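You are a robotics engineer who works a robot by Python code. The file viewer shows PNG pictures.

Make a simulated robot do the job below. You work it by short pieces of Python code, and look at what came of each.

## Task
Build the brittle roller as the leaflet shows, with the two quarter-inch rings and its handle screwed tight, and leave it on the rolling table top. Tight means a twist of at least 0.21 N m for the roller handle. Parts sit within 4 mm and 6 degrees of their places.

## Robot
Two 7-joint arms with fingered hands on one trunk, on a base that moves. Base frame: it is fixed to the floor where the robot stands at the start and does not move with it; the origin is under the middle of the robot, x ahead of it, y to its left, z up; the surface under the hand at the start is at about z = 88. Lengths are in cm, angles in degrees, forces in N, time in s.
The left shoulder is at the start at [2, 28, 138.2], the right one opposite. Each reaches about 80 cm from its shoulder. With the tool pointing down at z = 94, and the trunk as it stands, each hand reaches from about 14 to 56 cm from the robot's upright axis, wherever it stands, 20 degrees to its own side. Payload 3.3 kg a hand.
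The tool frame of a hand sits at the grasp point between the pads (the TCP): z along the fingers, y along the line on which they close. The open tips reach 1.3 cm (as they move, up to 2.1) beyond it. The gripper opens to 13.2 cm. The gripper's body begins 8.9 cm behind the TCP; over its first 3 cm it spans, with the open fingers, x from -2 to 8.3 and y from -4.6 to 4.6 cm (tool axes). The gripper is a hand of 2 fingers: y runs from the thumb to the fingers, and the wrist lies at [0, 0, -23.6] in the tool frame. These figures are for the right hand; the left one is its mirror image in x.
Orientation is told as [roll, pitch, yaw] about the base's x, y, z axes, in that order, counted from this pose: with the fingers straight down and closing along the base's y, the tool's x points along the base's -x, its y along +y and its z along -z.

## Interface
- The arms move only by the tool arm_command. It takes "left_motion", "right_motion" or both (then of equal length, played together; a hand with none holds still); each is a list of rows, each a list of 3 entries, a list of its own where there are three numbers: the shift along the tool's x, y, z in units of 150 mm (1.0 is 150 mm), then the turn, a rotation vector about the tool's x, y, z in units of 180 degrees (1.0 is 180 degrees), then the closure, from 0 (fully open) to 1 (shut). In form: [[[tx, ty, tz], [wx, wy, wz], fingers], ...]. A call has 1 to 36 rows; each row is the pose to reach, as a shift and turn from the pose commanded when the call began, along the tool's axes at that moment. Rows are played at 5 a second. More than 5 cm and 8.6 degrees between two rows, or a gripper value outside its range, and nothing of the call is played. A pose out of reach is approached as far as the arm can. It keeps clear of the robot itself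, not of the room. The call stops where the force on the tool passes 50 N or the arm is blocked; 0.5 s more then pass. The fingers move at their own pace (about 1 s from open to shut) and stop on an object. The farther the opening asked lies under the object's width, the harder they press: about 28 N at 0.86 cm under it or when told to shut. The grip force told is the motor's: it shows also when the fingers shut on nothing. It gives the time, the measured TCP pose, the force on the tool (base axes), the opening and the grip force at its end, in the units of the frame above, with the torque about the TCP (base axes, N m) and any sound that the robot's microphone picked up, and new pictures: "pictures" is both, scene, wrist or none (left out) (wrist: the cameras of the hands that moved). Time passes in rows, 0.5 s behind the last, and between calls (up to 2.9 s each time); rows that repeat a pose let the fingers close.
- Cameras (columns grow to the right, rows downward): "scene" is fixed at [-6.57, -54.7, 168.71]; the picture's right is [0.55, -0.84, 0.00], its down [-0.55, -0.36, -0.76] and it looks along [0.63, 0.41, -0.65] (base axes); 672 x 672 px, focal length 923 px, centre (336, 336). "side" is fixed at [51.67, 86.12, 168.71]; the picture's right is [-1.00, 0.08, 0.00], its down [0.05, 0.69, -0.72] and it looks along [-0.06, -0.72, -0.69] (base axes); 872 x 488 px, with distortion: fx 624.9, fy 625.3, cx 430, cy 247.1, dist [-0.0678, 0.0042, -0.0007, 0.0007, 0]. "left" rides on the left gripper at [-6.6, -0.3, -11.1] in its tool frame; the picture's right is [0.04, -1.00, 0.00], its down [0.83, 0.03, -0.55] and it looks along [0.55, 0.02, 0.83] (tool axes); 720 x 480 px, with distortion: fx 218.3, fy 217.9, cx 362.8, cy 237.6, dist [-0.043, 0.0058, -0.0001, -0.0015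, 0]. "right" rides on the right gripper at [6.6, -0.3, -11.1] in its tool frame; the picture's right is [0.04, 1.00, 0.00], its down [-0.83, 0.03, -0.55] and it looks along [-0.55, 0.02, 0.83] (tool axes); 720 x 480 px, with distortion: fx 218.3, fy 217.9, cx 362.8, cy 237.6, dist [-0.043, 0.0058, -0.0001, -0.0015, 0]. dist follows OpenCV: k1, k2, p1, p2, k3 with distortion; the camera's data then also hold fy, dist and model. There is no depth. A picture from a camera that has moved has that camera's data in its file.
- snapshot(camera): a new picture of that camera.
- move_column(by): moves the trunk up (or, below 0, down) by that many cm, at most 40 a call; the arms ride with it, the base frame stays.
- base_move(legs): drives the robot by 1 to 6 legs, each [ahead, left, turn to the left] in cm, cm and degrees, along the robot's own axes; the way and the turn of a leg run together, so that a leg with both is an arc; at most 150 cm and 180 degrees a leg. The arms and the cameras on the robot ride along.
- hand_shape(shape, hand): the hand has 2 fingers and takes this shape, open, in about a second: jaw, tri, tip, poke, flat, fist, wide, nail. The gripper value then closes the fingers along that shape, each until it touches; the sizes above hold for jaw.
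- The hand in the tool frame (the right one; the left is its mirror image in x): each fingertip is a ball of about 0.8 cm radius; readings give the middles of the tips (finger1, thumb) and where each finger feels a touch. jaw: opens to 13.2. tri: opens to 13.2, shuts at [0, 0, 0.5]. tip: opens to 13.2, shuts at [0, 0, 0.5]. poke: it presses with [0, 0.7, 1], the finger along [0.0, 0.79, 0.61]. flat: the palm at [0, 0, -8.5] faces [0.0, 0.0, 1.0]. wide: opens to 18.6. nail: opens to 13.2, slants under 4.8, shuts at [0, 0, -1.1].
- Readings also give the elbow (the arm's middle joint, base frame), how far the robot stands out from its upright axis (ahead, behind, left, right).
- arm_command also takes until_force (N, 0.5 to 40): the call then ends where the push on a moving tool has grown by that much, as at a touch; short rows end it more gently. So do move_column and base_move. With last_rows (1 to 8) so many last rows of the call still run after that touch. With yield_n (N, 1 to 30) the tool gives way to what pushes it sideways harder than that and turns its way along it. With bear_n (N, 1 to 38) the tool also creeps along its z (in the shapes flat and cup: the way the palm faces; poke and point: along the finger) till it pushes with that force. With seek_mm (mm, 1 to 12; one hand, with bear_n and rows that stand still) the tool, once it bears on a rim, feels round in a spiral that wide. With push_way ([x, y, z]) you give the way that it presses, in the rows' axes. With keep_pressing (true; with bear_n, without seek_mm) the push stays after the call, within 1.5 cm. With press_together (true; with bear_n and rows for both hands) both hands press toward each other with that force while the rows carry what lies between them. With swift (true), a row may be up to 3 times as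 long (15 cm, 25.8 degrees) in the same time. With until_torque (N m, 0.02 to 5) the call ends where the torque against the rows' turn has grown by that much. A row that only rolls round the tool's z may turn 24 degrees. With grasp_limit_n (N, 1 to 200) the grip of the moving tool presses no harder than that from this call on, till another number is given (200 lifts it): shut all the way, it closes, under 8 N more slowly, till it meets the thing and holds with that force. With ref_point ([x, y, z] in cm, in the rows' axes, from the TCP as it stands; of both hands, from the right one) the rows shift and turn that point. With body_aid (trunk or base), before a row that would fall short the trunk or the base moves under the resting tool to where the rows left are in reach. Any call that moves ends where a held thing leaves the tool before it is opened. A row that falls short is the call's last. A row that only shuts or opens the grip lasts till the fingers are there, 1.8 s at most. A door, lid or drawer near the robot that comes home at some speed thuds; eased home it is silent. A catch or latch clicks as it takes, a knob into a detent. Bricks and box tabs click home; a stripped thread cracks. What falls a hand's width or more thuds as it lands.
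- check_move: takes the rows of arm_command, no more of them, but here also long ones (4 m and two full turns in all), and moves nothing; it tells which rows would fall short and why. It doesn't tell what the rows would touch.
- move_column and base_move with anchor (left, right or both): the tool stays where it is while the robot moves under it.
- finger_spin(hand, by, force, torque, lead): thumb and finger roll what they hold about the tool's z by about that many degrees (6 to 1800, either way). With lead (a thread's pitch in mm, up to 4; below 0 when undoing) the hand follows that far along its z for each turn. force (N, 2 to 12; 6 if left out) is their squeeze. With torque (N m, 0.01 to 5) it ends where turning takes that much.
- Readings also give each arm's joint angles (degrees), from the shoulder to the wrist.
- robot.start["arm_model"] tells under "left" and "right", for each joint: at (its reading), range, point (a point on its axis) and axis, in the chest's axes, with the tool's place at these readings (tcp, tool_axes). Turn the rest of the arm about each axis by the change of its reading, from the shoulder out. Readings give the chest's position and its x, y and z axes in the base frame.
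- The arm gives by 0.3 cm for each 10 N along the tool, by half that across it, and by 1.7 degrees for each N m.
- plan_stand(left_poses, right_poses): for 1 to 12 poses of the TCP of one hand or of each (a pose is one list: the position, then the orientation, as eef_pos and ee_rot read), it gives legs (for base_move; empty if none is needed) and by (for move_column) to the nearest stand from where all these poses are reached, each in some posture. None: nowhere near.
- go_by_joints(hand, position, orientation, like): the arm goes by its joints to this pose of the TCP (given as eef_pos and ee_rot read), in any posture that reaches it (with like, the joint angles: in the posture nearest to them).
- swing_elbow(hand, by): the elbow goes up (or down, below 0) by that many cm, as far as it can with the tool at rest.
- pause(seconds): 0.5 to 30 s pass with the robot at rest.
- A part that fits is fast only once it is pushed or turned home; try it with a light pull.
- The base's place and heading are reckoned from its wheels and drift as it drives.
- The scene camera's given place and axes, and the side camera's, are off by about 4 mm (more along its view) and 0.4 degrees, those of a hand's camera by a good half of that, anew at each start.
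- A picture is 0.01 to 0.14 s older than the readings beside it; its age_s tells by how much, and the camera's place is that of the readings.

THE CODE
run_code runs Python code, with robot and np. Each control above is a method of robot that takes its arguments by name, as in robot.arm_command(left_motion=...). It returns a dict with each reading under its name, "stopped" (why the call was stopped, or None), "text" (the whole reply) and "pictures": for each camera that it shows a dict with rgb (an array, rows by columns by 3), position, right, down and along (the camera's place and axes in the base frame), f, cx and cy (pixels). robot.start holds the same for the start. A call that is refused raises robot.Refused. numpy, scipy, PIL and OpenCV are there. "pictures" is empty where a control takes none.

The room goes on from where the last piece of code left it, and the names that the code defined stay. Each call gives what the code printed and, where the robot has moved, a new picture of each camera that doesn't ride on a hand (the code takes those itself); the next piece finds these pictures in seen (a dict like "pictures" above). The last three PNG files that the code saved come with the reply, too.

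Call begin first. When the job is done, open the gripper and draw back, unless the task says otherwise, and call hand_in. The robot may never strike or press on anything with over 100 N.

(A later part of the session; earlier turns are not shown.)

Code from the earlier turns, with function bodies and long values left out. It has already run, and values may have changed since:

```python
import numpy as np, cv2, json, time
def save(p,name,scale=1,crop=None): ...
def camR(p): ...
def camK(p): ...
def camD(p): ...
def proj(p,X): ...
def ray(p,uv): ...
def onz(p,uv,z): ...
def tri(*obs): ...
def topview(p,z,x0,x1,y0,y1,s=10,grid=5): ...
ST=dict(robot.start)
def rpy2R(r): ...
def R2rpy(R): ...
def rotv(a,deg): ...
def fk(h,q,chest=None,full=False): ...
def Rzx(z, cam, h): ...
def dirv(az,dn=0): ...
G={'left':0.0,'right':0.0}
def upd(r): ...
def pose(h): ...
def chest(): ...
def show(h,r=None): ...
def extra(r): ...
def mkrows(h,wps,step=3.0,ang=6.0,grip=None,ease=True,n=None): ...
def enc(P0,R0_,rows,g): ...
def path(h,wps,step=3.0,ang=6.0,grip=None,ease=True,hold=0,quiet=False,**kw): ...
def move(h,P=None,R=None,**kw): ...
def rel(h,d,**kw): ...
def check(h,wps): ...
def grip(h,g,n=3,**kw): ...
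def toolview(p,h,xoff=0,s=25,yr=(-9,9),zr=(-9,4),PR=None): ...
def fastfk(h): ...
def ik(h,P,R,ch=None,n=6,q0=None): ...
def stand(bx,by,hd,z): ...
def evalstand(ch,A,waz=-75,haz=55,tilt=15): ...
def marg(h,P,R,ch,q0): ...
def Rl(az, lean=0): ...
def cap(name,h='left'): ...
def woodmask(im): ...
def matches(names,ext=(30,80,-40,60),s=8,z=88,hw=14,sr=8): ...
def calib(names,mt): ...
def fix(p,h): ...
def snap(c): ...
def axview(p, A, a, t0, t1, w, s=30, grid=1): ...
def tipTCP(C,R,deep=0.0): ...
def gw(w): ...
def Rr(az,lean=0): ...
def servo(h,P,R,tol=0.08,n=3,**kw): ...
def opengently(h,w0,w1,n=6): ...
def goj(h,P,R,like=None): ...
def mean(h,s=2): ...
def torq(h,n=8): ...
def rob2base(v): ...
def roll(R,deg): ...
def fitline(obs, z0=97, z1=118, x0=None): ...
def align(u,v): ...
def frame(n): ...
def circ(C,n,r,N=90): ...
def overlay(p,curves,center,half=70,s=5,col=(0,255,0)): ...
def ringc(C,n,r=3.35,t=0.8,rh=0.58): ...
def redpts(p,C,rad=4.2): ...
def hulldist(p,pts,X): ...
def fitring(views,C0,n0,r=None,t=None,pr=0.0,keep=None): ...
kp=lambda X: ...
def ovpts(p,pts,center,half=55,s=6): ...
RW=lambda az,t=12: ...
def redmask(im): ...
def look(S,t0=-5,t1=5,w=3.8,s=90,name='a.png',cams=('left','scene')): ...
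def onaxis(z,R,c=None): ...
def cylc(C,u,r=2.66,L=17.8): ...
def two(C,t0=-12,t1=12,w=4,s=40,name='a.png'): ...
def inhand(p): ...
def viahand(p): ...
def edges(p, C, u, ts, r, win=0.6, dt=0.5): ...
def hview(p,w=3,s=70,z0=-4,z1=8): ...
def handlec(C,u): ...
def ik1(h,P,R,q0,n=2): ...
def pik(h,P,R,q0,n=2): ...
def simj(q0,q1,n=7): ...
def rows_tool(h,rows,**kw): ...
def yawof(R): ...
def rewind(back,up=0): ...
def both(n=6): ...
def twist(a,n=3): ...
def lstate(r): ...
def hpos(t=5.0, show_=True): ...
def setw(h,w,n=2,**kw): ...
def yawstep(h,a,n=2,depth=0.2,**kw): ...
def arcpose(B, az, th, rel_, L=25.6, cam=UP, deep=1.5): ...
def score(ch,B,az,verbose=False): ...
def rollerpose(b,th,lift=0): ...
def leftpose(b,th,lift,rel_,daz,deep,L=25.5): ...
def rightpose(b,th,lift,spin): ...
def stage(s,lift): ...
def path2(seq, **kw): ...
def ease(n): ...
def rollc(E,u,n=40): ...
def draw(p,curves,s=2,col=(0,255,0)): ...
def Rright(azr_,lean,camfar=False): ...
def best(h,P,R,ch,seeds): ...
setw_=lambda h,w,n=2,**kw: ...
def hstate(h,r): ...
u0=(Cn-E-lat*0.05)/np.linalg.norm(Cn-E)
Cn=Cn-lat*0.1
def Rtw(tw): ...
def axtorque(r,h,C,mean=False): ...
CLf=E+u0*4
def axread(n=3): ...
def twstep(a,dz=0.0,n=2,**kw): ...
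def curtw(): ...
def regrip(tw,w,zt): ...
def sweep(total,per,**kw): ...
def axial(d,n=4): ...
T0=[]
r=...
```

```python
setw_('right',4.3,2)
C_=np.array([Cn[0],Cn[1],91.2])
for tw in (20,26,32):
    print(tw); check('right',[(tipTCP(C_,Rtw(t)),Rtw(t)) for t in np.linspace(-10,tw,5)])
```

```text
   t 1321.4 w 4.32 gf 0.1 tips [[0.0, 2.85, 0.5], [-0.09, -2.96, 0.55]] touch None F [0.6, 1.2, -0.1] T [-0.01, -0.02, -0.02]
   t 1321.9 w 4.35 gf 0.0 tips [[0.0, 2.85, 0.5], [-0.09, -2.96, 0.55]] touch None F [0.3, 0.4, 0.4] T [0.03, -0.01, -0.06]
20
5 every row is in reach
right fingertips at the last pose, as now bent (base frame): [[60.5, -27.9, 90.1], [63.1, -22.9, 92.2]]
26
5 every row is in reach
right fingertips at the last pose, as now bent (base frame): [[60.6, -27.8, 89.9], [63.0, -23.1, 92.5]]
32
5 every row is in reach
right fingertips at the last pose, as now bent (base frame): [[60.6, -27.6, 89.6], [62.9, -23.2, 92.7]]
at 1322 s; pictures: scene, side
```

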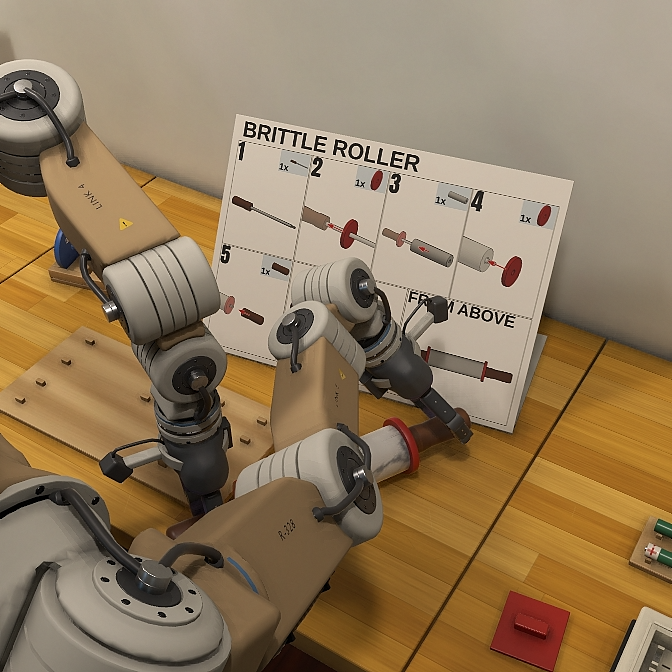

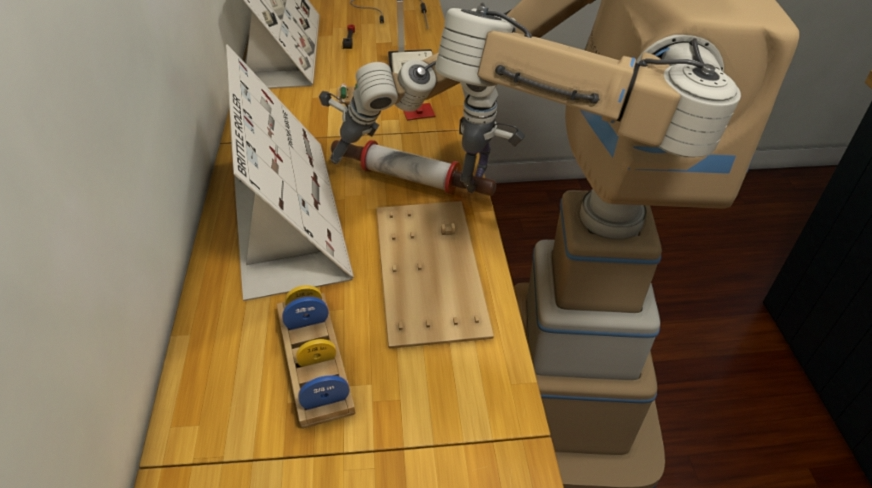

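```python
regrip(28,2.15,91.15)
for i in range(4):
    r=upd(robot.pause(seconds=0.5)); b=axtorque(r,'right',Cn); print('base',round(b,2),round(axtorque(r,'left',CLf),2),r['right_contact_force'])
    if abs(b)<0.04 and i>0: break
if np.linalg.norm(r['right_contact_force'])<7:
    r=sweep(-42,8.4,until_torque=0.23)
    for i in range(4):
        r=upd(robot.pause(seconds=0.5)); print(round(axtorque(r,'right',Cn),2),round(axtorque(r,'left',CLf),2),r['right_contact_force'],r['right_grip_width'],r.get('right_touch'))
```

```text
t 1322.4 w 4.35 gf 0.2 tips [[0.0, 2.85, 0.5], [-0.09, -2.96, 0.55]] touch None F [-0.5, 0.2, -0.4] T [0.02, 0.0, 0.0]
   t 1322.9 w 4.35 gf 0.0 tips [[0.0, 2.85, 0.5], [-0.09, -2.96, 0.55]] touch None F [0.0, 0.4, 0.2] T [0.0, 0.01, -0.02]
right pos [61.42, -25.39, 91.32] rot [-31.4, 26.0, 137.1] F [-0.7, -0.3, -0.4] T [0.01, 0.02, 0.0] w 4.35 gf 0.0 q [24.3, -8.3, -11.6, 86.1, -5.5, -71.2, 135.6] el [20.28, -30.92, 102.98] 
   t 1329.1 w 3.5 gf 0.0 tips [[-0.01, 2.61, 0.48], [0.07, -2.61, 0.56]] touch None F [-0.7, -0.8, 0.2] T [0.0, -0.03, -0.02]
   t 1329.6 w 3.53 gf 0.0 tips [[-0.01, 2.61, 0.48], [0.03, -2.68, 0.44]] touch None F [-0.4, -1.2, -0.7] T [-0.01, 0.01, 0.0]
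   t 1331.1 w 2.84 gf 22.3 tips [[-0.11, 2.46, 0.48], [0.03, -2.05, 0.36]] touch None F [1.5, 0.2, -0.5] T [-0.05, 0.04, -0.03]
   t 1331.6 w 2.84 gf 22.0 tips [[-0.11, 2.46, 0.48], [0.03, -2.05, 0.36]] touch None F [0.4, 0.4, -0.6] T [-0.08, 0.08, -0.01]
base -0.05 0.1 [0.2, -0.5, 0.1]
base -0.03 0.08 [0.4, -0.3, -0.2]
turned -30.2 T 0.07 TL -0.08 F [-0.2, 1.0, 0.3] gf 20.6 stopped in row 5 (right hand): the torque grew by the amount asked; the commanded pose is now the measured one
   | right joints allow a turn about the tool's z of: [60.0, -360.0]
   | stopped in row 5 (right hand): the torque grew by the amount asked; the commanded pose is now the measured one
0.03 -0.08 [0.5, -0.6, 0.5] 2.63 None
0.04 -0.07 [-0.4, 0.2, -0.7] 2.51 None
0.01 -0.06 [-0.1, -0.1, -0.5] 2.44 None
-0.03 -0.06 [-0.1, 0.7, 0.1] 2.4 None
at 1337 s; pictures: scene, side
```

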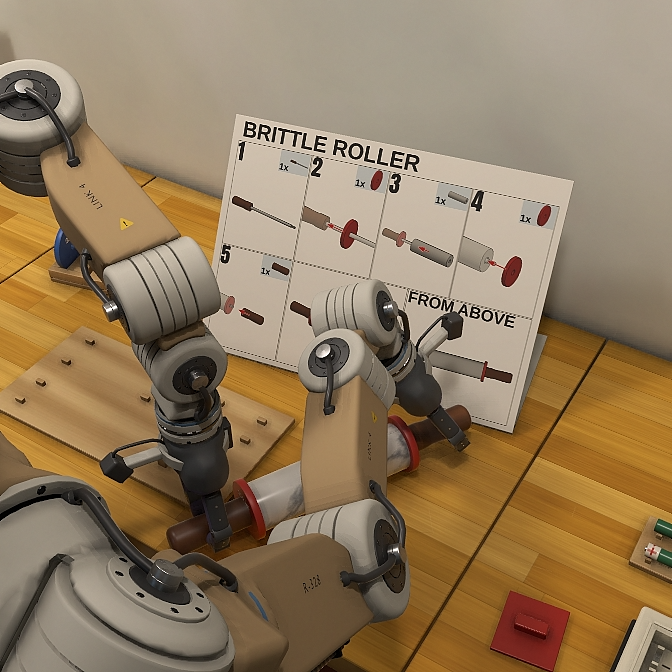

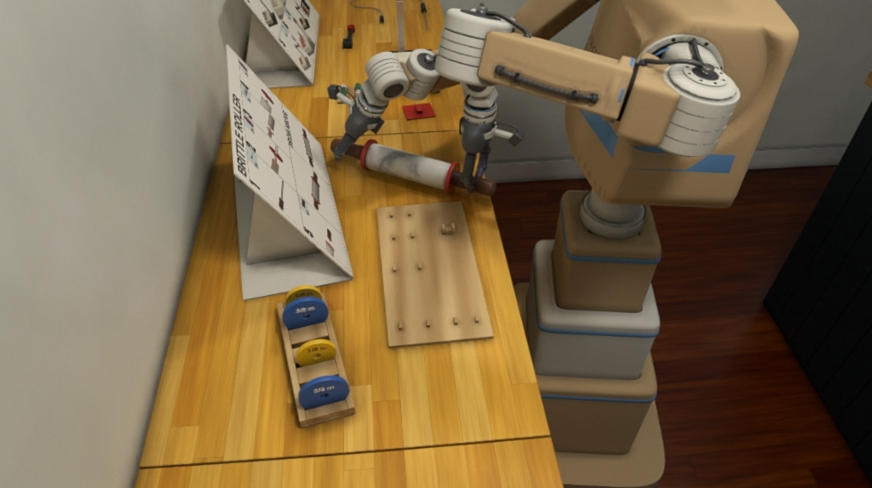

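```python
r=upd(robot.pause(seconds=1)); print(r['text']); print(curtw())
p=snap('right'); save(p,'a.png',scale=1.5)
s=snap('side'); save(s,'b.png',scale=4,crop=(310,110,520,220))
```

```text
time_s: 1337.8
left_eef_pos: [35.11, -11.51, 92.14]
left_ee_rot: [0.2, 0.3, 151.1]
left_contact_force: [-0.6, -0.9, -3.7]
left_mean force: [-0.38, -0.74, -4.17]
left_ft_torque: [-0.02, 0.07, 0.05]
left_grip_width: 2.71
left_grasp_force: 27.6
left_shape: jaw
left_fingertips: [[-0.05, 1.89, 0.43], [0.0, -2.12, 0.41]]
left_touch: [[0.01, 1.55, 0.5], [-0.07, -1.62, 0.46]]
left_joint angles: [96.3, -16.4, -109.2, 91.4, -68.9, 4.4, 87.5]
left_elbow: [39.08, 7.2, 129.74]
right_eef_pos: [61.51, -25.15, 91.03]
right_ee_rot: [2.9, 30.0, 153.4]
right_contact_force: [-1.3, 0.2, -0.2]
right_mean force: [-0.17, -0.24, 0.06]
right_ft_torque: [0.01, 0.01, -0.01]
right_grip_width: 2.31
right_grasp_force: 5.6
right_shape: jaw
right_fingertips: [[0.01, 2.24, 0.63], [-0.05, -1.99, 0.51]]
right_joint angles: [45.5, -5.4, -44.9, 63.8, 8.1, -87.7, 141.8]
right_elbow: [27.49, -31.93, 108.64]
trunk travel left (down, up): [-56.1, 20.0]
robot x, y, heading: [7.95, -5.39, -8.7]
stands out: [58.5, 28.5, 34.4, 34.0]
chest position: [8.24, -5.53, 127.93]
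chest axes: [[0.9885, -0.1503, -0.0136], [0.1504, 0.9886, 0.0008], [0.0134, -0.0028, 0.9999]]
-2.5112580309532717
at 1338 s; pictures: scene, side, a.png, b.png
```

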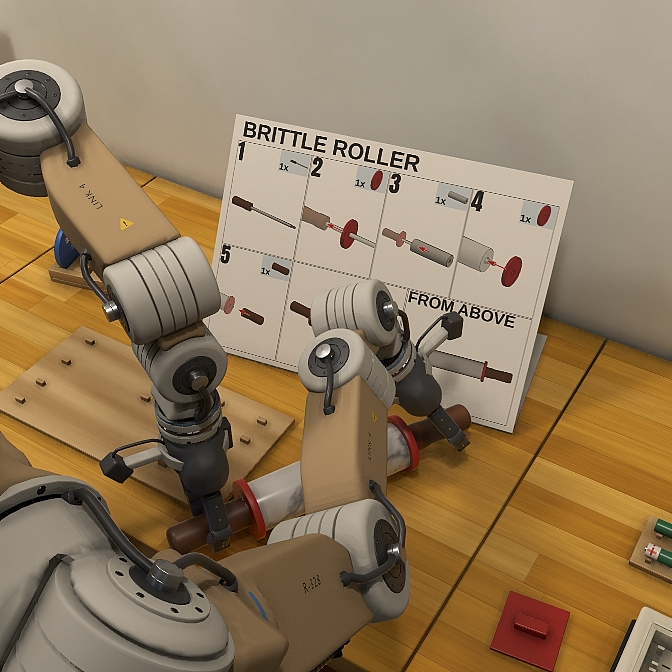

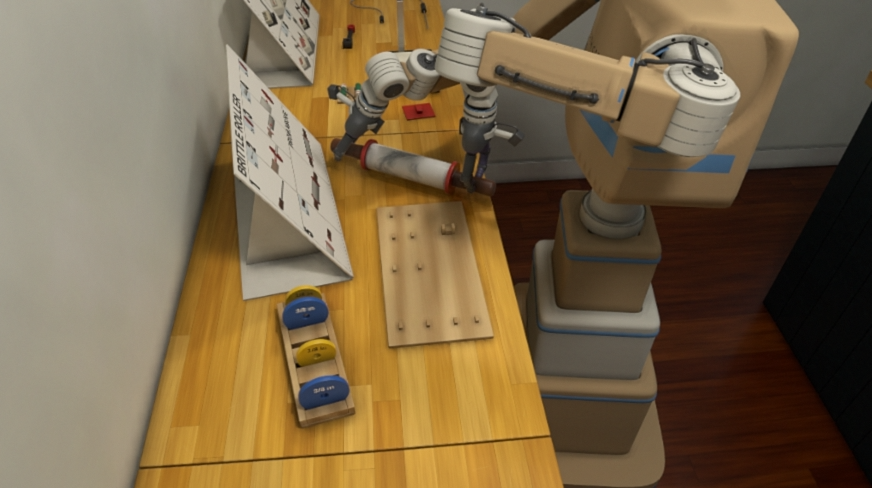

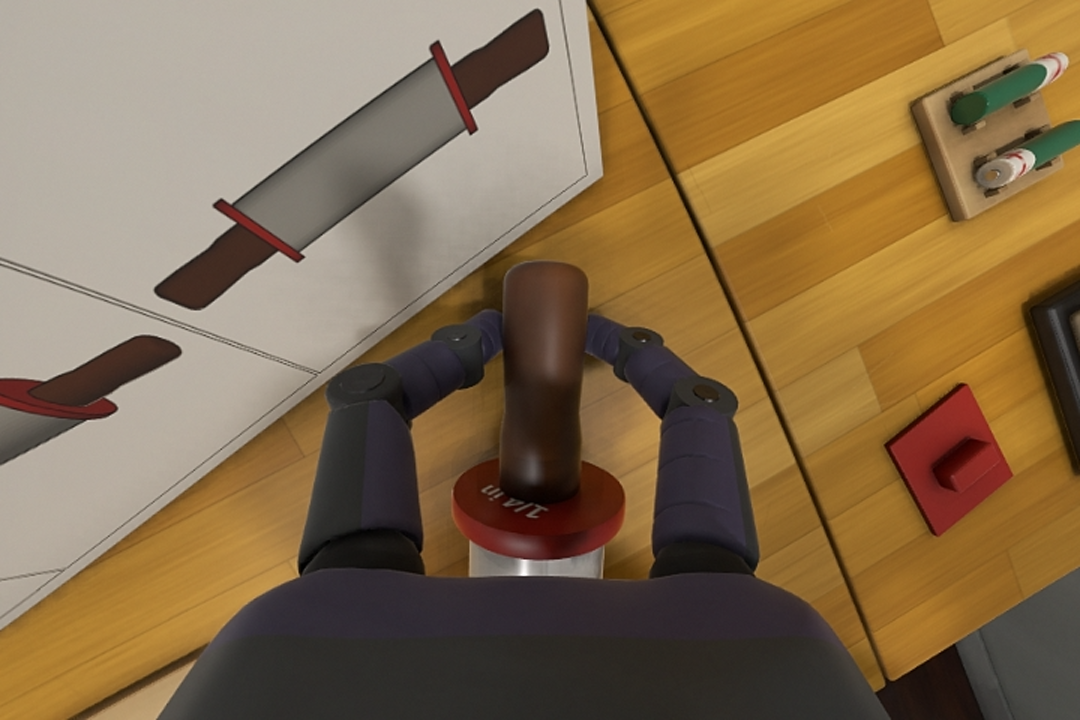

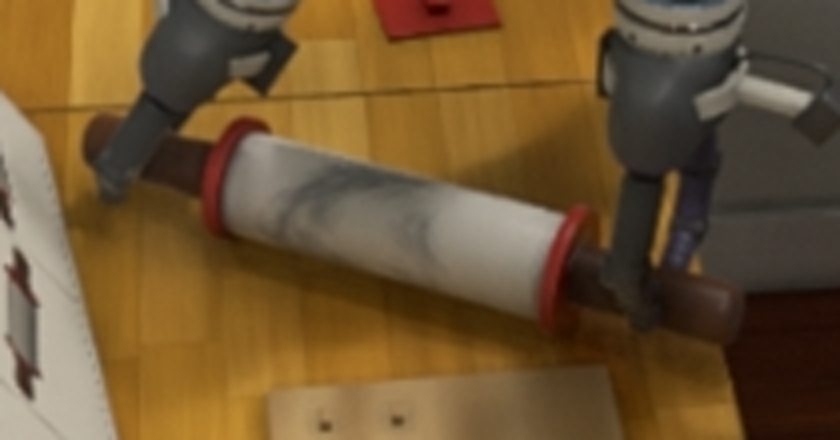

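```python
setw_('right',3.3,2)
regrip(22,2.1,91.25)
for i in range(5):
    r=upd(robot.pause(seconds=0.5)); b=axtorque(r,'right',Cn); print('base',round(b,2),round(axtorque(r,'left',CLf),2),r['right_contact_force'],r['right_grip_width'],r['right_eef_pos'])
    if abs(b)<0.04 and i>0: break
if np.linalg.norm(r['right_contact_force'])<7 and r['right_grip_width']>2.7:
    r=sweep(-36,12,until_torque=0.27,swift=True)
    print(r['right_eef_pos'],r['right_grip_width'])
    for i in range(2):
        r=upd(robot.pause(seconds=0.5)); print(round(axtorque(r,'right',Cn),2),round(axtorque(r,'left',CLf),2),r['right_contact_force'],r['right_grip_width'],r.get('right_touch'))
```

```text
t 1338.8 w 3.31 gf 0.2 tips [[0.04, 2.53, 0.47], [-0.1, -2.43, 0.52]] touch None F [0.1, 0.0, 0.3] T [0.0, 0.04, -0.01]
   t 1339.3 w 3.31 gf 0.1 tips [[0.04, 2.53, 0.47], [-0.1, -2.43, 0.52]] touch None F [1.5, -0.3, 0.2] T [0.02, 0.04, -0.01]
   t 1340.0 w 4.25 gf 0.1 tips [[-0.05, 2.93, 0.47], [0.05, -2.99, 0.37]] touch None F [0.6, 0.1, 0.3] T [-0.02, 0.02, 0.02]
   t 1340.5 w 4.25 gf 0.2 tips [[-0.05, 2.93, 0.47], [0.05, -2.99, 0.37]] touch None F [-0.2, 0.8, 0.7] T [-0.01, -0.04, 0.01]
right pos [61.64, -25.43, 91.68] rot [-24.7, 27.6, 140.1] F [-0.4, 0.2, 0.2] T [0.0, 0.01, -0.02] w 4.28 gf 0.0 q [28.4, -5.9, -20.1, 83.6, 3.0, -75.5, 133.9] el [21.57, -31.99, 103.63] 
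   t 1344.9 w 3.49 gf 0.1 tips [[-0.01, 2.51, 0.48], [0.03, -2.6, 0.44]] touch None F [0.3, -0.2, 0.0] T [0.01, 0.01, -0.03]
   t 1345.4 w 3.5 gf 0.0 tips [[-0.02, 2.57, 0.48], [0.03, -2.6, 0.44]] touch None F [0.1, -0.2, 0.5] T [-0.01, 0.02, 0.01]
   t 1346.7 w 2.8 gf 23.4 tips [[-0.02, 2.3, 0.54], [0.01, -2.18, 0.37]] touch None F [0.7, -0.4, -0.2] T [0.01, -0.03, -0.01]
   t 1347.2 w 2.79 gf 22.6 tips [[-0.02, 2.3, 0.54], [0.01, -2.18, 0.37]] touch None F [0.7, -1.3, 1.8] T [-0.02, 0.0, -0.04]
base -0.05 0.0 [1.3, -0.4, 2.6] 2.79 [61.58, -25.45, 91.9]
base -0.12 -0.01 [0.3, -1.3, 2.8] 2.8 [61.58, -25.46, 91.93]
base -0.04 0.0 [0.1, -1.5, 3.3] 2.8 [61.47, -25.43, 91.79]
turned -35.6 T 0.22 TL -0.09 F [-0.2, 2.6, 5.4] gf 24.1 no stop
   | right joints allow a turn about the tool's z of: [20.0, -150.0]
[61.84, -24.92, 92.07] 2.86
-0.0 0.06 [1.4, 0.6, 6.8] 2.84 None
0.03 0.05 [1.1, -0.1, 6.1] 2.84 None
at 1351 s; pictures: scene, side
```

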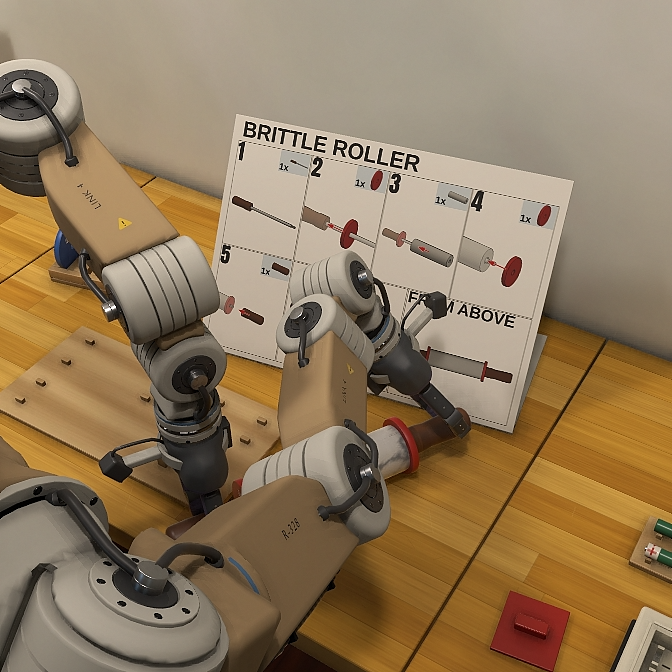

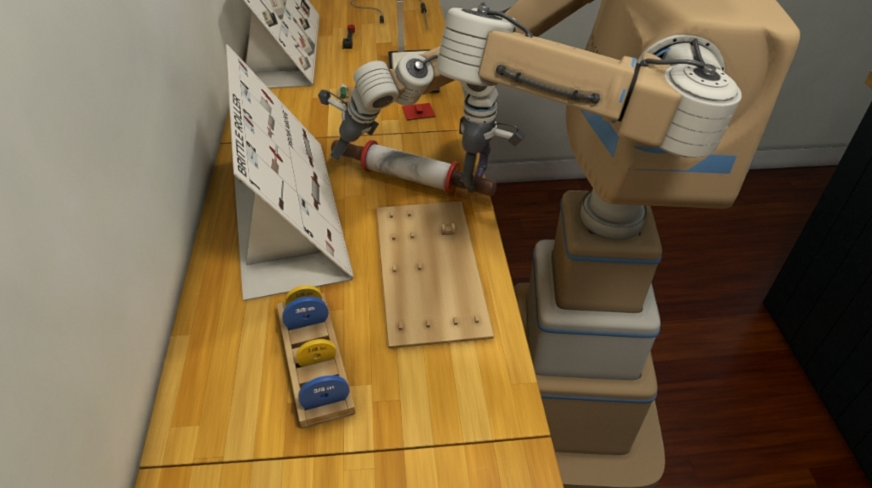

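```python
def sweep2(total,n,hold=1,**kw):
    P,R=pose('right'); ax=R.T@u0; t0=curtw()
    rr=[[[0,0,0],[float(x) for x in ax*(total*k/n)/180],float(G['right'])] for k in range(1,n+1)]
    r=upd(robot.arm_command(right_motion=rr,ref_point=[0,0,0.48],**kw))
    print('turned %.1f'%(curtw()-t0),'T',round(axtorque(r,'right',Cn),2),'TL',round(axtorque(r,'left',CLf),2),'F',r['right_contact_force'],'gf',r['right_grasp_force'],r['stopped'] or 'no stop'); extra(r)
    return r
regrip(26,2.1,91.15)
for i in range(3):
    r=upd(robot.pause(seconds=0.5)); b=axtorque(r,'right',Cn); print('base',round(b,2),round(axtorque(r,'left',CLf),2),r['right_contact_force'],r['right_grip_width'],r['right_eef_pos'])
    if abs(b)<0.04 and i>0: break
if np.linalg.norm(r['right_contact_force'])<7 and r['right_grip_width']>2.7:
    r=sweep2(-42,4,until_torque=0.26,swift=True)
    print(r['right_eef_pos'],r['right_grip_width'])
    for i in range(2):
        r=upd(robot.pause(seconds=0.5)); print(r['time_s'],round(axtorque(r,'right',Cn),2),round(axtorque(r,'left',CLf),2),r['right_contact_force'],r['right_grip_width'],r.get('right_touch'))
```

```text
t 1353.0 w 4.22 gf 0.0 tips [[-0.01, 2.86, 0.42], [0.02, -3.02, 0.5]] touch None F [0.9, 1.0, -0.3] T [0.02, 0.02, -0.02]
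   t 1353.5 w 4.22 gf 0.1 tips [[-0.02, 2.98, 0.55], [0.02, -3.02, 0.5]] touch None F [0.0, -0.9, 0.3] T [-0.01, -0.02, -0.01]
right pos [61.44, -25.58, 91.51] rot [-29.1, 26.7, 138.3] F [0.1, 0.9, 0.3] T [-0.01, -0.02, -0.02] w 4.23 gf 0.0 q [25.4, -8.5, -13.5, 85.0, 0.1, -72.3, 131.0] el [20.68, -30.61, 102.98] 
   t 1359.4 w 3.43 gf 0.1 tips [[-0.06, 2.38, 0.49], [0.05, -2.32, 0.47]] touch None F [-0.9, -0.5, 0.4] T [0.03, 0.05, -0.02]
   t 1359.9 w 3.54 gf 0.1 tips [[0.0, 2.57, 0.48], [-0.05, -2.71, 0.5]] touch None F [0.8, -0.1, 0.8] T [0.01, -0.02, 0.05]
   t 1361.0 w 2.77 gf 21.8 tips [[-0.03, 2.46, 0.55], [0.02, -2.1, 0.52]] touch None F [0.5, 0.0, 0.6] T [0.01, 0.0, -0.02]
   t 1361.5 w 2.78 gf 21.4 tips [[-0.03, 2.46, 0.55], [0.01, -2.04, 0.39]] touch None F [0.4, 0.0, 0.2] T [-0.01, 0.04, 0.01]
base -0.08 0.04 [1.2, 0.0, 0.4] 2.77 [61.58, -25.61, 91.39]
base -0.04 0.01 [0.6, 0.0, -0.8] 2.75 [61.49, -25.61, 91.25]
turned -25.5 T 0.05 TL -0.01 F [0.3, 0.4, 1.2] gf 20.5 stopped in row 3 (right hand): the torque grew by the amount asked; the commanded pose is now the measured one
   | right joints allow a turn about the tool's z of: [60.0, -360.0]
   | stopped in row 3 (right hand): the torque grew by the amount asked; the commanded pose is now the measured one
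[61.59, -25.37, 91.29] 2.7
1364.5 -0.02 -0.03 [0.5, 0.1, -0.1] 2.74 None
1365.0 0.01 -0.02 [0.1, 0.2, 0.4] 2.71 None
at 1365 s; pictures: scene, side
```

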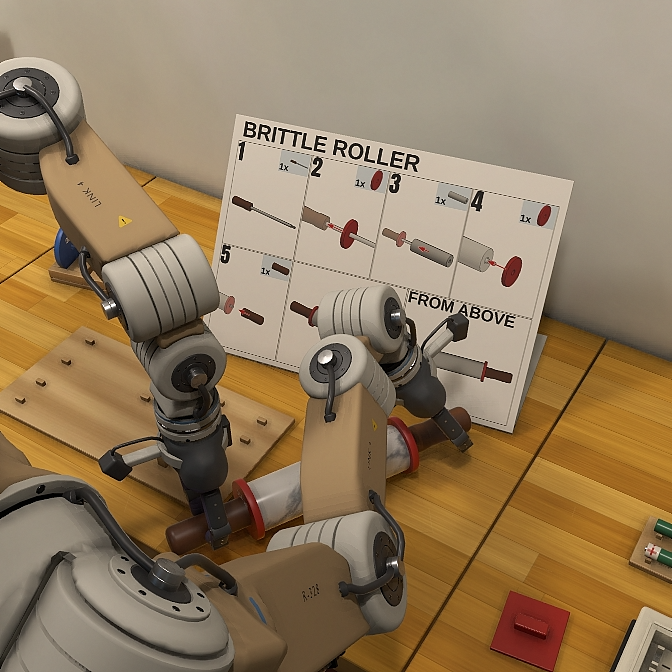

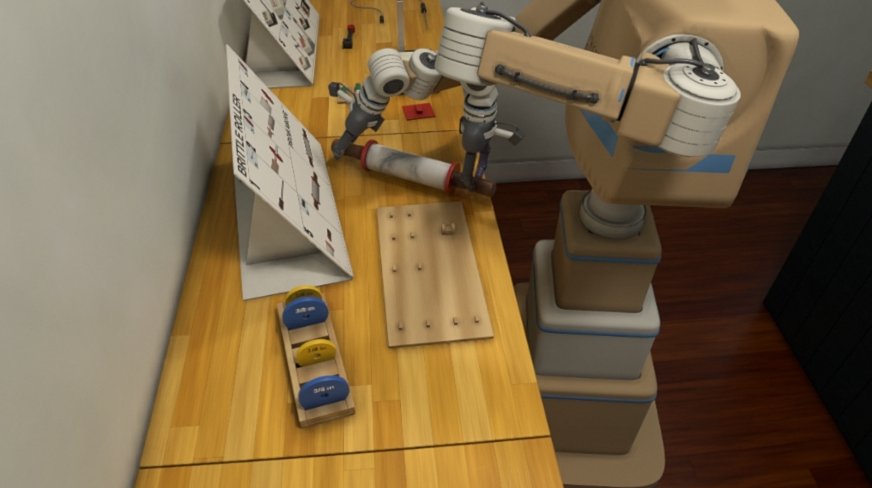

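```python
setw_('right',4.6,2)
C_=np.array([Cn[0],Cn[1],91.3]); move('right',tipTCP(C_,Rtw(24)),Rtw(24),step=0.3,ang=4,quiet=True)
print('control, fingers open:'); r=sweep2(-38,4,until_torque=0.08,swift=True)
regrip(22,2.1,91.2)
for i in range(2):
    r=upd(robot.pause(seconds=0.5)); b=axtorque(r,'right',Cn); print('base',round(b,2),round(axtorque(r,'left',CLf),2),r['right_contact_force'],r['right_grip_width'],r['right_eef_pos'])
if np.linalg.norm(r['right_contact_force'])<7 and r['right_grip_width']>2.7:
    r=sweep2(-36,3,until_torque=0.36,swift=True)
    print(r['time_s'],r['right_eef_pos'],r['right_grip_width'])
    for i in range(2):
        r=upd(robot.pause(seconds=0.5)); print(r['time_s'],round(axtorque(r,'right',Cn),2),round(axtorque(r,'left',CLf),2),r['right_contact_force'],r['right_grip_width'],r.get('right_touch'))
```

```text
t 1366.7 w 4.53 gf 0.2 tips [[0.03, 3.14, 0.54], [0.03, -3.22, 0.48]] touch None F [0.0, -0.3, 0.5] T [0.03, 0.01, -0.01]
   t 1367.2 w 4.53 gf 0.1 tips [[0.03, 3.14, 0.54], [0.03, -3.22, 0.48]] touch None F [-0.7, -0.1, 0.5] T [0.02, 0.0, -0.01]
control, fingers open:
turned -38.0 T -0.04 TL -0.0 F [-0.7, -0.2, 0.5] gf 0.0 no stop
   | right joints allow a turn about the tool's z of: [10.0, -170.0]
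   t 1371.5 w 4.36 gf 0.1 tips [[0.04, 3.01, 0.52], [-0.02, -3.02, 0.47]] touch None F [0.2, 1.0, -0.8] T [0.01, 0.02, -0.03]
   t 1372.0 w 4.37 gf 0.1 tips [[0.04, 3.01, 0.52], [-0.02, -3.02, 0.47]] touch None F [-0.3, -0.6, 0.9] T [0.0, 0.03, -0.01]
right pos [61.61, -25.4, 91.54] rot [-24.7, 27.5, 140.7] F [-1.1, 0.4, -0.3] T [-0.02, 0.04, -0.01] w 4.38 gf 0.2 q [27.8, -7.5, -18.5, 83.1, 6.7, -74.9, 128.1] el [21.69, -31.19, 103.52] 
   t 1376.6 w 3.42 gf 0.0 tips [[-0.05, 2.35, 0.51], [-0.02, -2.53, 0.55]] touch None F [0.9, -0.3, -0.3] T [0.02, 0.02, 0.01]
   t 1377.1 w 3.51 gf 0.1 tips [[-0.01, 2.59, 0.55], [0.08, -2.53, 0.54]] touch None F [0.0, 0.4, -1.0] T [-0.02, 0.0, 0.02]
   t 1378.6 w 2.76 gf 21.7 tips [[0.03, 2.24, 0.47], [-0.04, -2.12, 0.56]] touch None F [1.2, 1.2, 1.0] T [-0.02, 0.03, 0.02]
   t 1379.1 w 2.76 gf 22.3 tips [[0.03, 2.24, 0.47], [-0.04, -2.12, 0.56]] touch None F [0.7, 0.9, 0.7] T [0.02, 0.0, -0.03]
base -0.01 -0.02 [1.2, 0.7, 0.4] 2.76 [61.62, -25.37, 91.57]
base -0.03 -0.01 [2.2, 1.5, 0.6] 2.76 [61.62, -25.37, 91.57]
turned -36.1 T 0.1 TL 0.02 F [1.2, 0.1, -0.6] gf 17.6 no stop
   | right joints allow a turn about the tool's z of: [10.0, -170.0]
1382.4 [61.69, -25.2, 91.53] 2.67
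1382.9 0.11 -0.04 [0.0, 0.0, -0.6] 2.7 None
1383.4 0.1 -0.0 [0.0, -0.7, -0.3] 2.71 None
at 1383 s; pictures: scene, side
```

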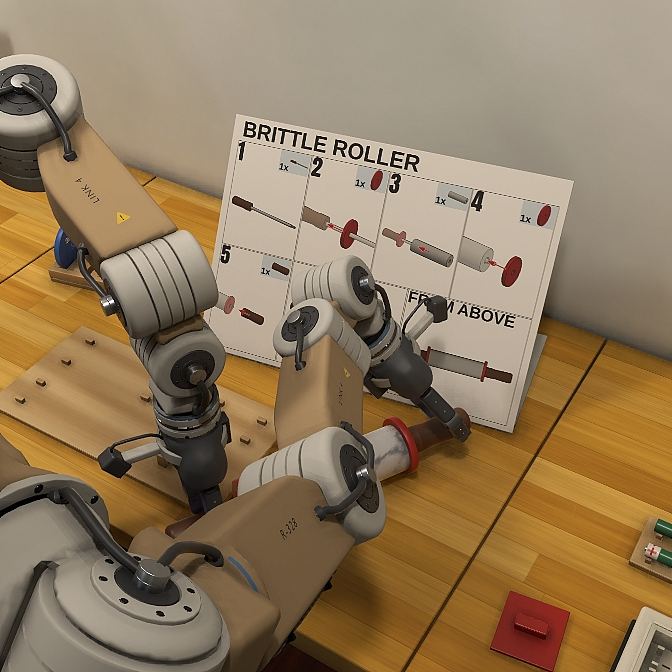

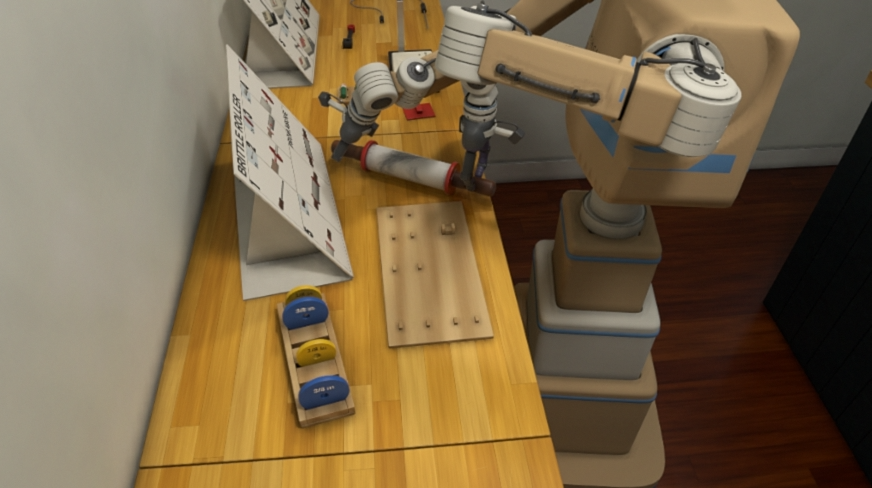

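```python
pA=p
setw_('right',4.3,2)
Pq=np.array([61.51,-25.15,91.03]); move('right',Pq,Rtw(-2.5),step=0.3,ang=4); servo('right',Pq,Rtw(-2.5),tol=0.08,n=2)
pB=snap('right')
def enh(p,box=(295,165,430,385),s=5):
    x0,y0,x1,y1=box; im=p['rgb'][y0:y1,x0:x1].astype(np.float32)
    g=im[...,0]; lg=np.log(g+8); hp=cv2.GaussianBlur(lg,(0,0),0.8)-cv2.GaussianBlur(lg,(0,0),4)
    e=np.clip(128+hp*1500,0,255).astype(np.uint8)
    return cv2.resize(np.dstack([e]*3),None,fx=s,fy=s,interpolation=cv2.INTER_CUBIC), cv2.resize(np.clip(im*2.2,0,255).astype(np.uint8),None,fx=s,fy=s,interpolation=cv2.INTER_CUBIC)
a,a2=enh(pA,s=4); b,b2=enh(pB,s=4)
save(np.hstack([a,b]),'a.png'); save(np.hstack([a2,b2]),'b.png')
show('left',ST) if False else None
r=upd(robot.pause(seconds=0.5)); show('left',r)
```

```text
t 1385.4 w 4.38 gf 0.1 tips [[0.01, 3.06, 0.45], [0.08, -3.04, 0.38]] touch None F [0.0, -0.2, 0.5] T [0.03, 0.01, 0.01]
   t 1385.9 w 4.38 gf 0.1 tips [[0.01, 3.06, 0.45], [0.08, -3.04, 0.38]] touch None F [-0.5, 0.1, 0.0] T [0.02, 0.04, 0.02]
   | right joints allow a turn about the tool's z of: [60.0, -360.0]
right pos [61.46, -25.17, 91.07] rot [2.9, 30.2, 153.7] F [-1.0, -0.8, 0.6] T [0.06, -0.05, 0.03] w 4.38 gf 0.1 q [45.1, -6.5, -46.0, 62.9, 17.5, -86.9, 133.5] el [27.53, -31.54, 108.97] 
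right pos [61.46, -25.17, 91.07] rot [2.9, 30.2, 153.7] F [-1.0, -0.8, 0.6] T [0.06, -0.05, 0.03] w 4.38 gf 0.1 q [45.1, -6.5, -46.0, 62.9, 17.5, -86.9, 133.5] el [27.53, -31.54, 108.97] 
left pos [35.22, -11.23, 92.62] rot [0.0, 0.4, 151.0] F [-1.3, -1.0, 6.2] T [0.0, 0.02, 0.01] w 2.67 gf 5.1 q [96.8, -16.1, -108.7, 91.7, -69.3, 4.9, 87.5] el [39.37, 7.43, 130.04]
at 1387 s; pictures: scene, side, a.png, b.png
```

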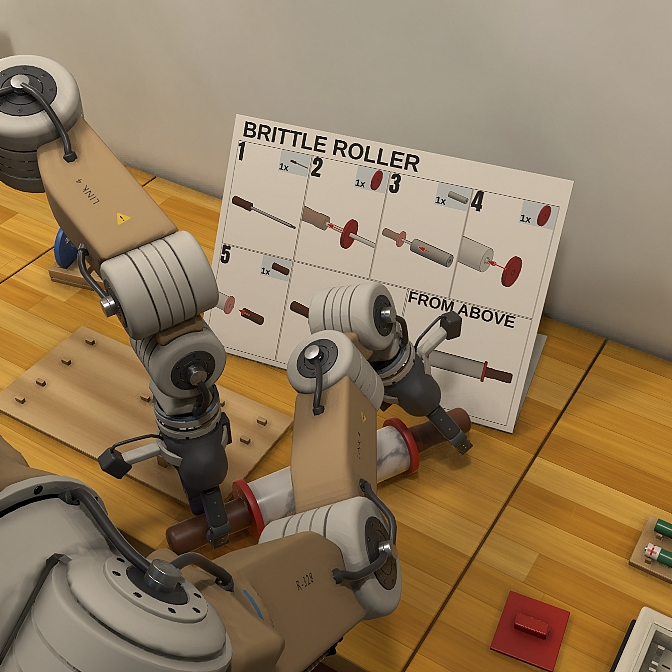

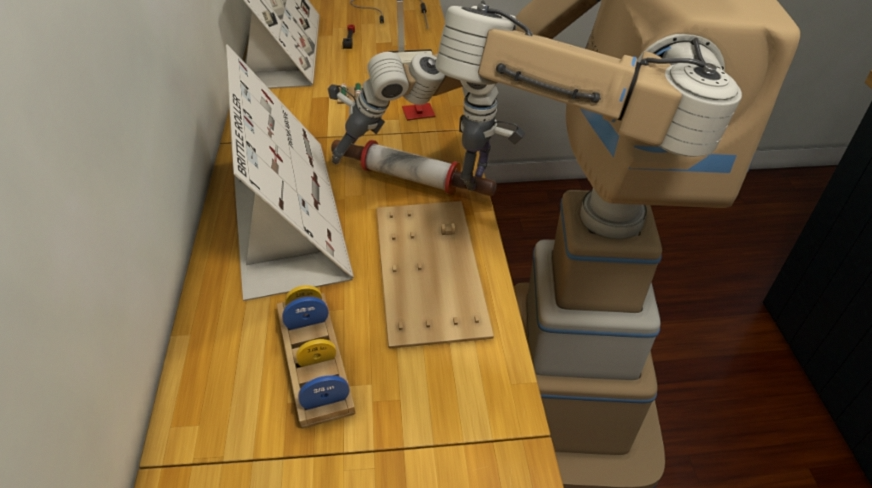

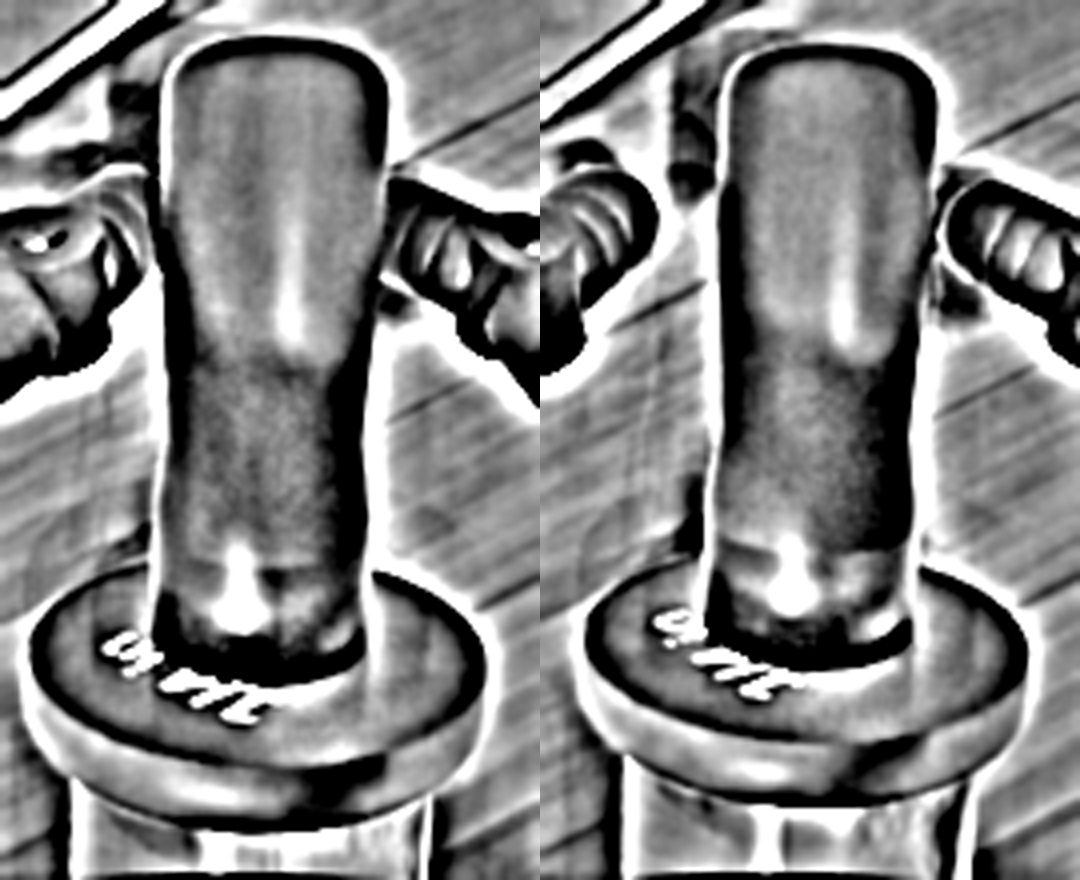

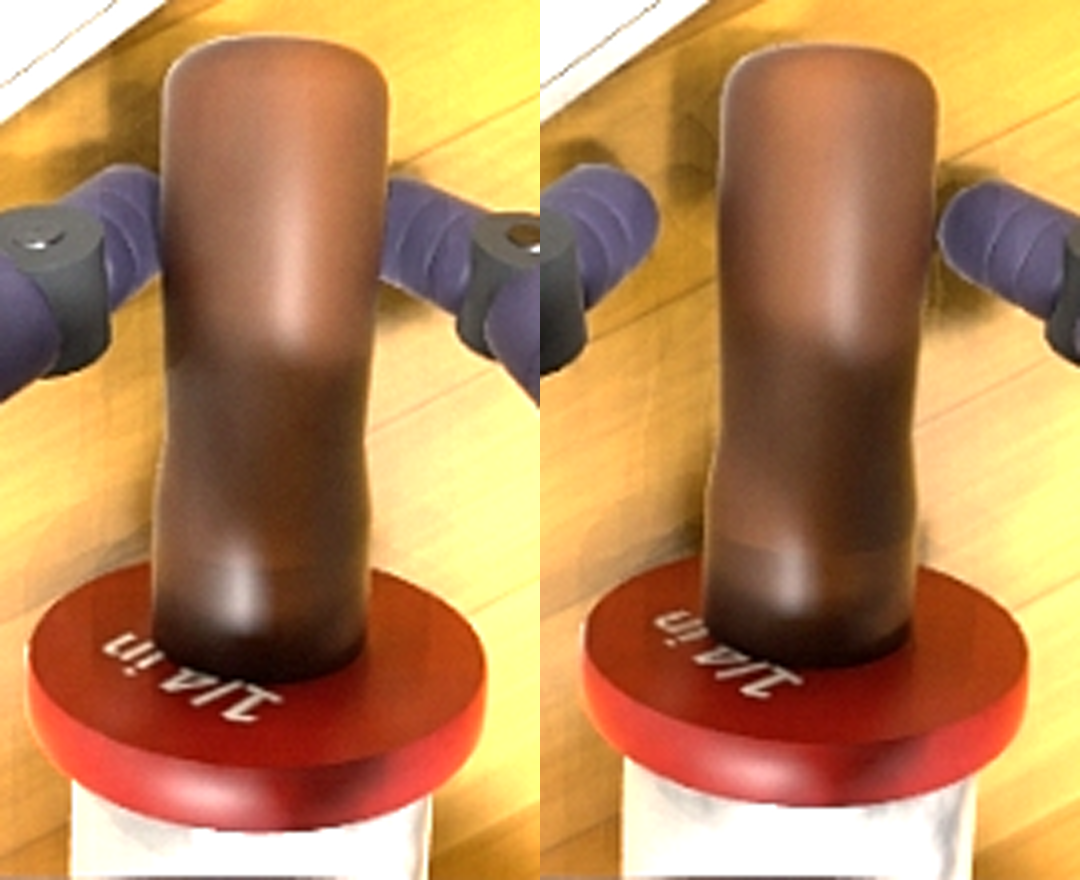

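```python
setw_('right',3.4,2)
r=upd(robot.pause(seconds=1)); print(r['left_fingertips'],r.get('left_touch'),r['left_mean force'],r['left_eef_pos'])
setw_('left',3.2,2); setw_('left',4.4,2)
pl=snap('left'); save(pl,'a.png',scale=1.5)
r=upd(robot.pause(seconds=0.5)); show('left',r); show('right',r)
```

```text
t 1388.5 w 3.3 gf 0.1 tips [[0.0, 2.43, 0.49], [-0.05, -2.46, 0.39]] touch None F [0.0, 0.6, 0.3] T [-0.01, -0.01, -0.05]
   t 1389.0 w 3.36 gf 0.1 tips [[0.01, 2.48, 0.53], [0.0, -2.47, 0.46]] touch None F [-0.2, -0.2, 0.8] T [0.04, 0.02, 0.01]
[[-0.05, 1.97, 0.39], [-0.07, -2.03, 0.38]] [[0.07, 1.49, 0.71], [-0.02, -1.43, 0.65]] [-1.18, -0.25, 5.24] [35.22, -11.23, 92.61]
   t 1392.0 w 3.17 gf 0.1 tips [[-0.01, 2.29, 0.43], [0.0, -2.15, 0.35]] touch [[0.06, 1.66, 0.89], None] F [-0.7, -2.0, 0.4] T [-0.04, 0.0, 0.03]
   t 1392.5 w 3.23 gf 0.1 tips [[-0.01, 2.29, 0.43], [0.0, -2.15, 0.35]] touch [[0.0, 1.55, 0.88], None] F [-0.4, -1.9, 1.1] T [-0.03, 0.02, -0.01]
   t 1393.3 w 4.3 gf 0.0 tips [[0.03, 2.94, 0.53], [0.0, -3.0, 0.59]] touch None F [-1.0, 0.4, 0.1] T [-0.02, -0.03, 0.02]
   t 1393.8 w 4.31 gf 0.1 tips [[-0.02, 3.0, 0.59], [0.05, -3.12, 0.5]] touch None F [-0.1, -0.1, -0.1] T [0.0, 0.03, 0.0]
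left pos [35.16, -11.39, 92.87] rot [-0.1, 0.4, 151.0] F [0.7, -0.3, 0.4] T [-0.03, -0.01, -0.02] w 4.31 gf 0.2 q [97.1, -16.0, -108.4, 91.9, -69.6, 5.1, 87.6] el [39.26, 7.62, 130.36] 
right pos [61.45, -25.13, 91.14] rot [3.0, 30.1, 153.7] F [-0.1, -0.6, 0.1] T [-0.01, 0.02, 0.0] w 3.39 gf 0.0 q [45.0, -6.4, -46.1, 63.0, 17.6, -86.9, 133.5] el [27.82, -31.49, 108.81]
at 1394 s; pictures: scene, side, a.png
```

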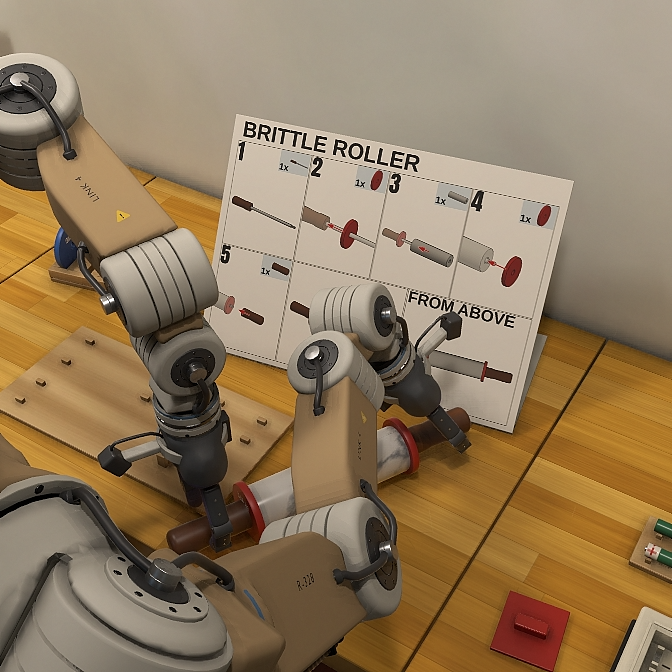

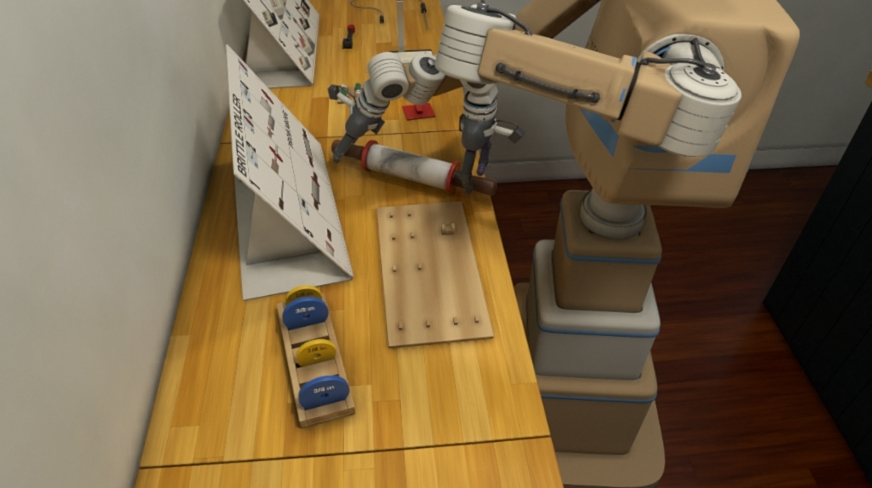

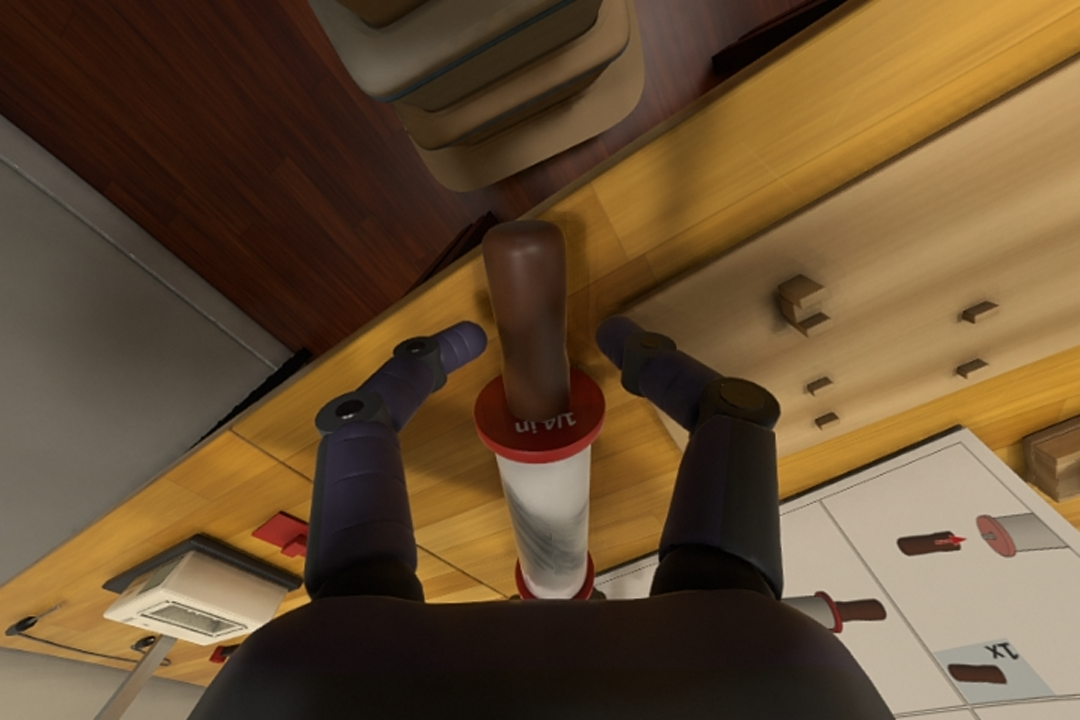

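```python
P,R=pose('left'); Pt=P+R[:,1]*0.3; Pt[2]=91.6; print(Pt)
move('left',Pt,R,step=0.3); servo('left',Pt,R,n=2)
setw_('left',3.3,2)
grip('left',1.0,n=3,grasp_limit_n=200)
r=upd(robot.pause(seconds=1)); print(r['left_touch'],r['left_mean force'],r['left_grasp_force'],r['left_eef_pos'])
PL0,RL0=pose('left')
```

```text
[ 35.01 -11.65  91.6 ]
   | left joints allow a turn about the tool's z of: [0.0, -90.0]
left pos [34.94, -11.61, 91.01] rot [-0.1, 0.4, 151.0] F [0.6, -0.6, -0.3] T [0.01, 0.03, -0.03] w 4.31 gf 0.1 q [94.6, -17.2, -110.5, 89.8, -68.4, 3.4, 86.7] el [38.93, 6.78, 128.88] 
left pos [35.03, -11.73, 91.72] rot [-0.1, 0.4, 151.0] F [0.2, 0.9, 0.0] T [0.03, -0.01, -0.03] w 4.31 gf 0.0 q [95.5, -17.1, -109.5, 90.1, -69.0, 4.1, 87.0] el [39.05, 6.78, 129.24] 
   t 1397.8 w 3.42 gf 0.1 tips [[0.05, 2.55, 0.47], [-0.01, -2.49, 0.41]] touch None F [-0.6, -0.2, 0.0] T [-0.01, -0.01, -0.01]
   t 1398.3 w 3.32 gf 0.1 tips [[0.07, 2.38, 0.46], [0.09, -2.5, 0.44]] touch None F [-0.2, 0.7, 0.5] T [0.02, 0.01, 0.01]
   | left joints allow a turn about the tool's z of: [0.0, -90.0]
left pos [35.11, -11.64, 91.65] rot [-0.1, 0.4, 151.0] F [0.8, 0.5, -0.1] T [0.0, 0.01, 0.02] w 2.65 gf 27.6 q [95.4, -17.1, -109.6, 90.1, -68.9, 4.0, 87.0] el [39.05, 6.78, 129.24] 
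   tips [[-0.06, 2.09, 0.51], [0.02, -2.0, 0.36]]
[[0.0, 1.55, 0.49], [0.04, -1.49, 0.42]] [0.68, 0.97, -0.09] 28.3 [35.11, -11.65, 91.65]
at 1401 s; pictures: scene, side
```

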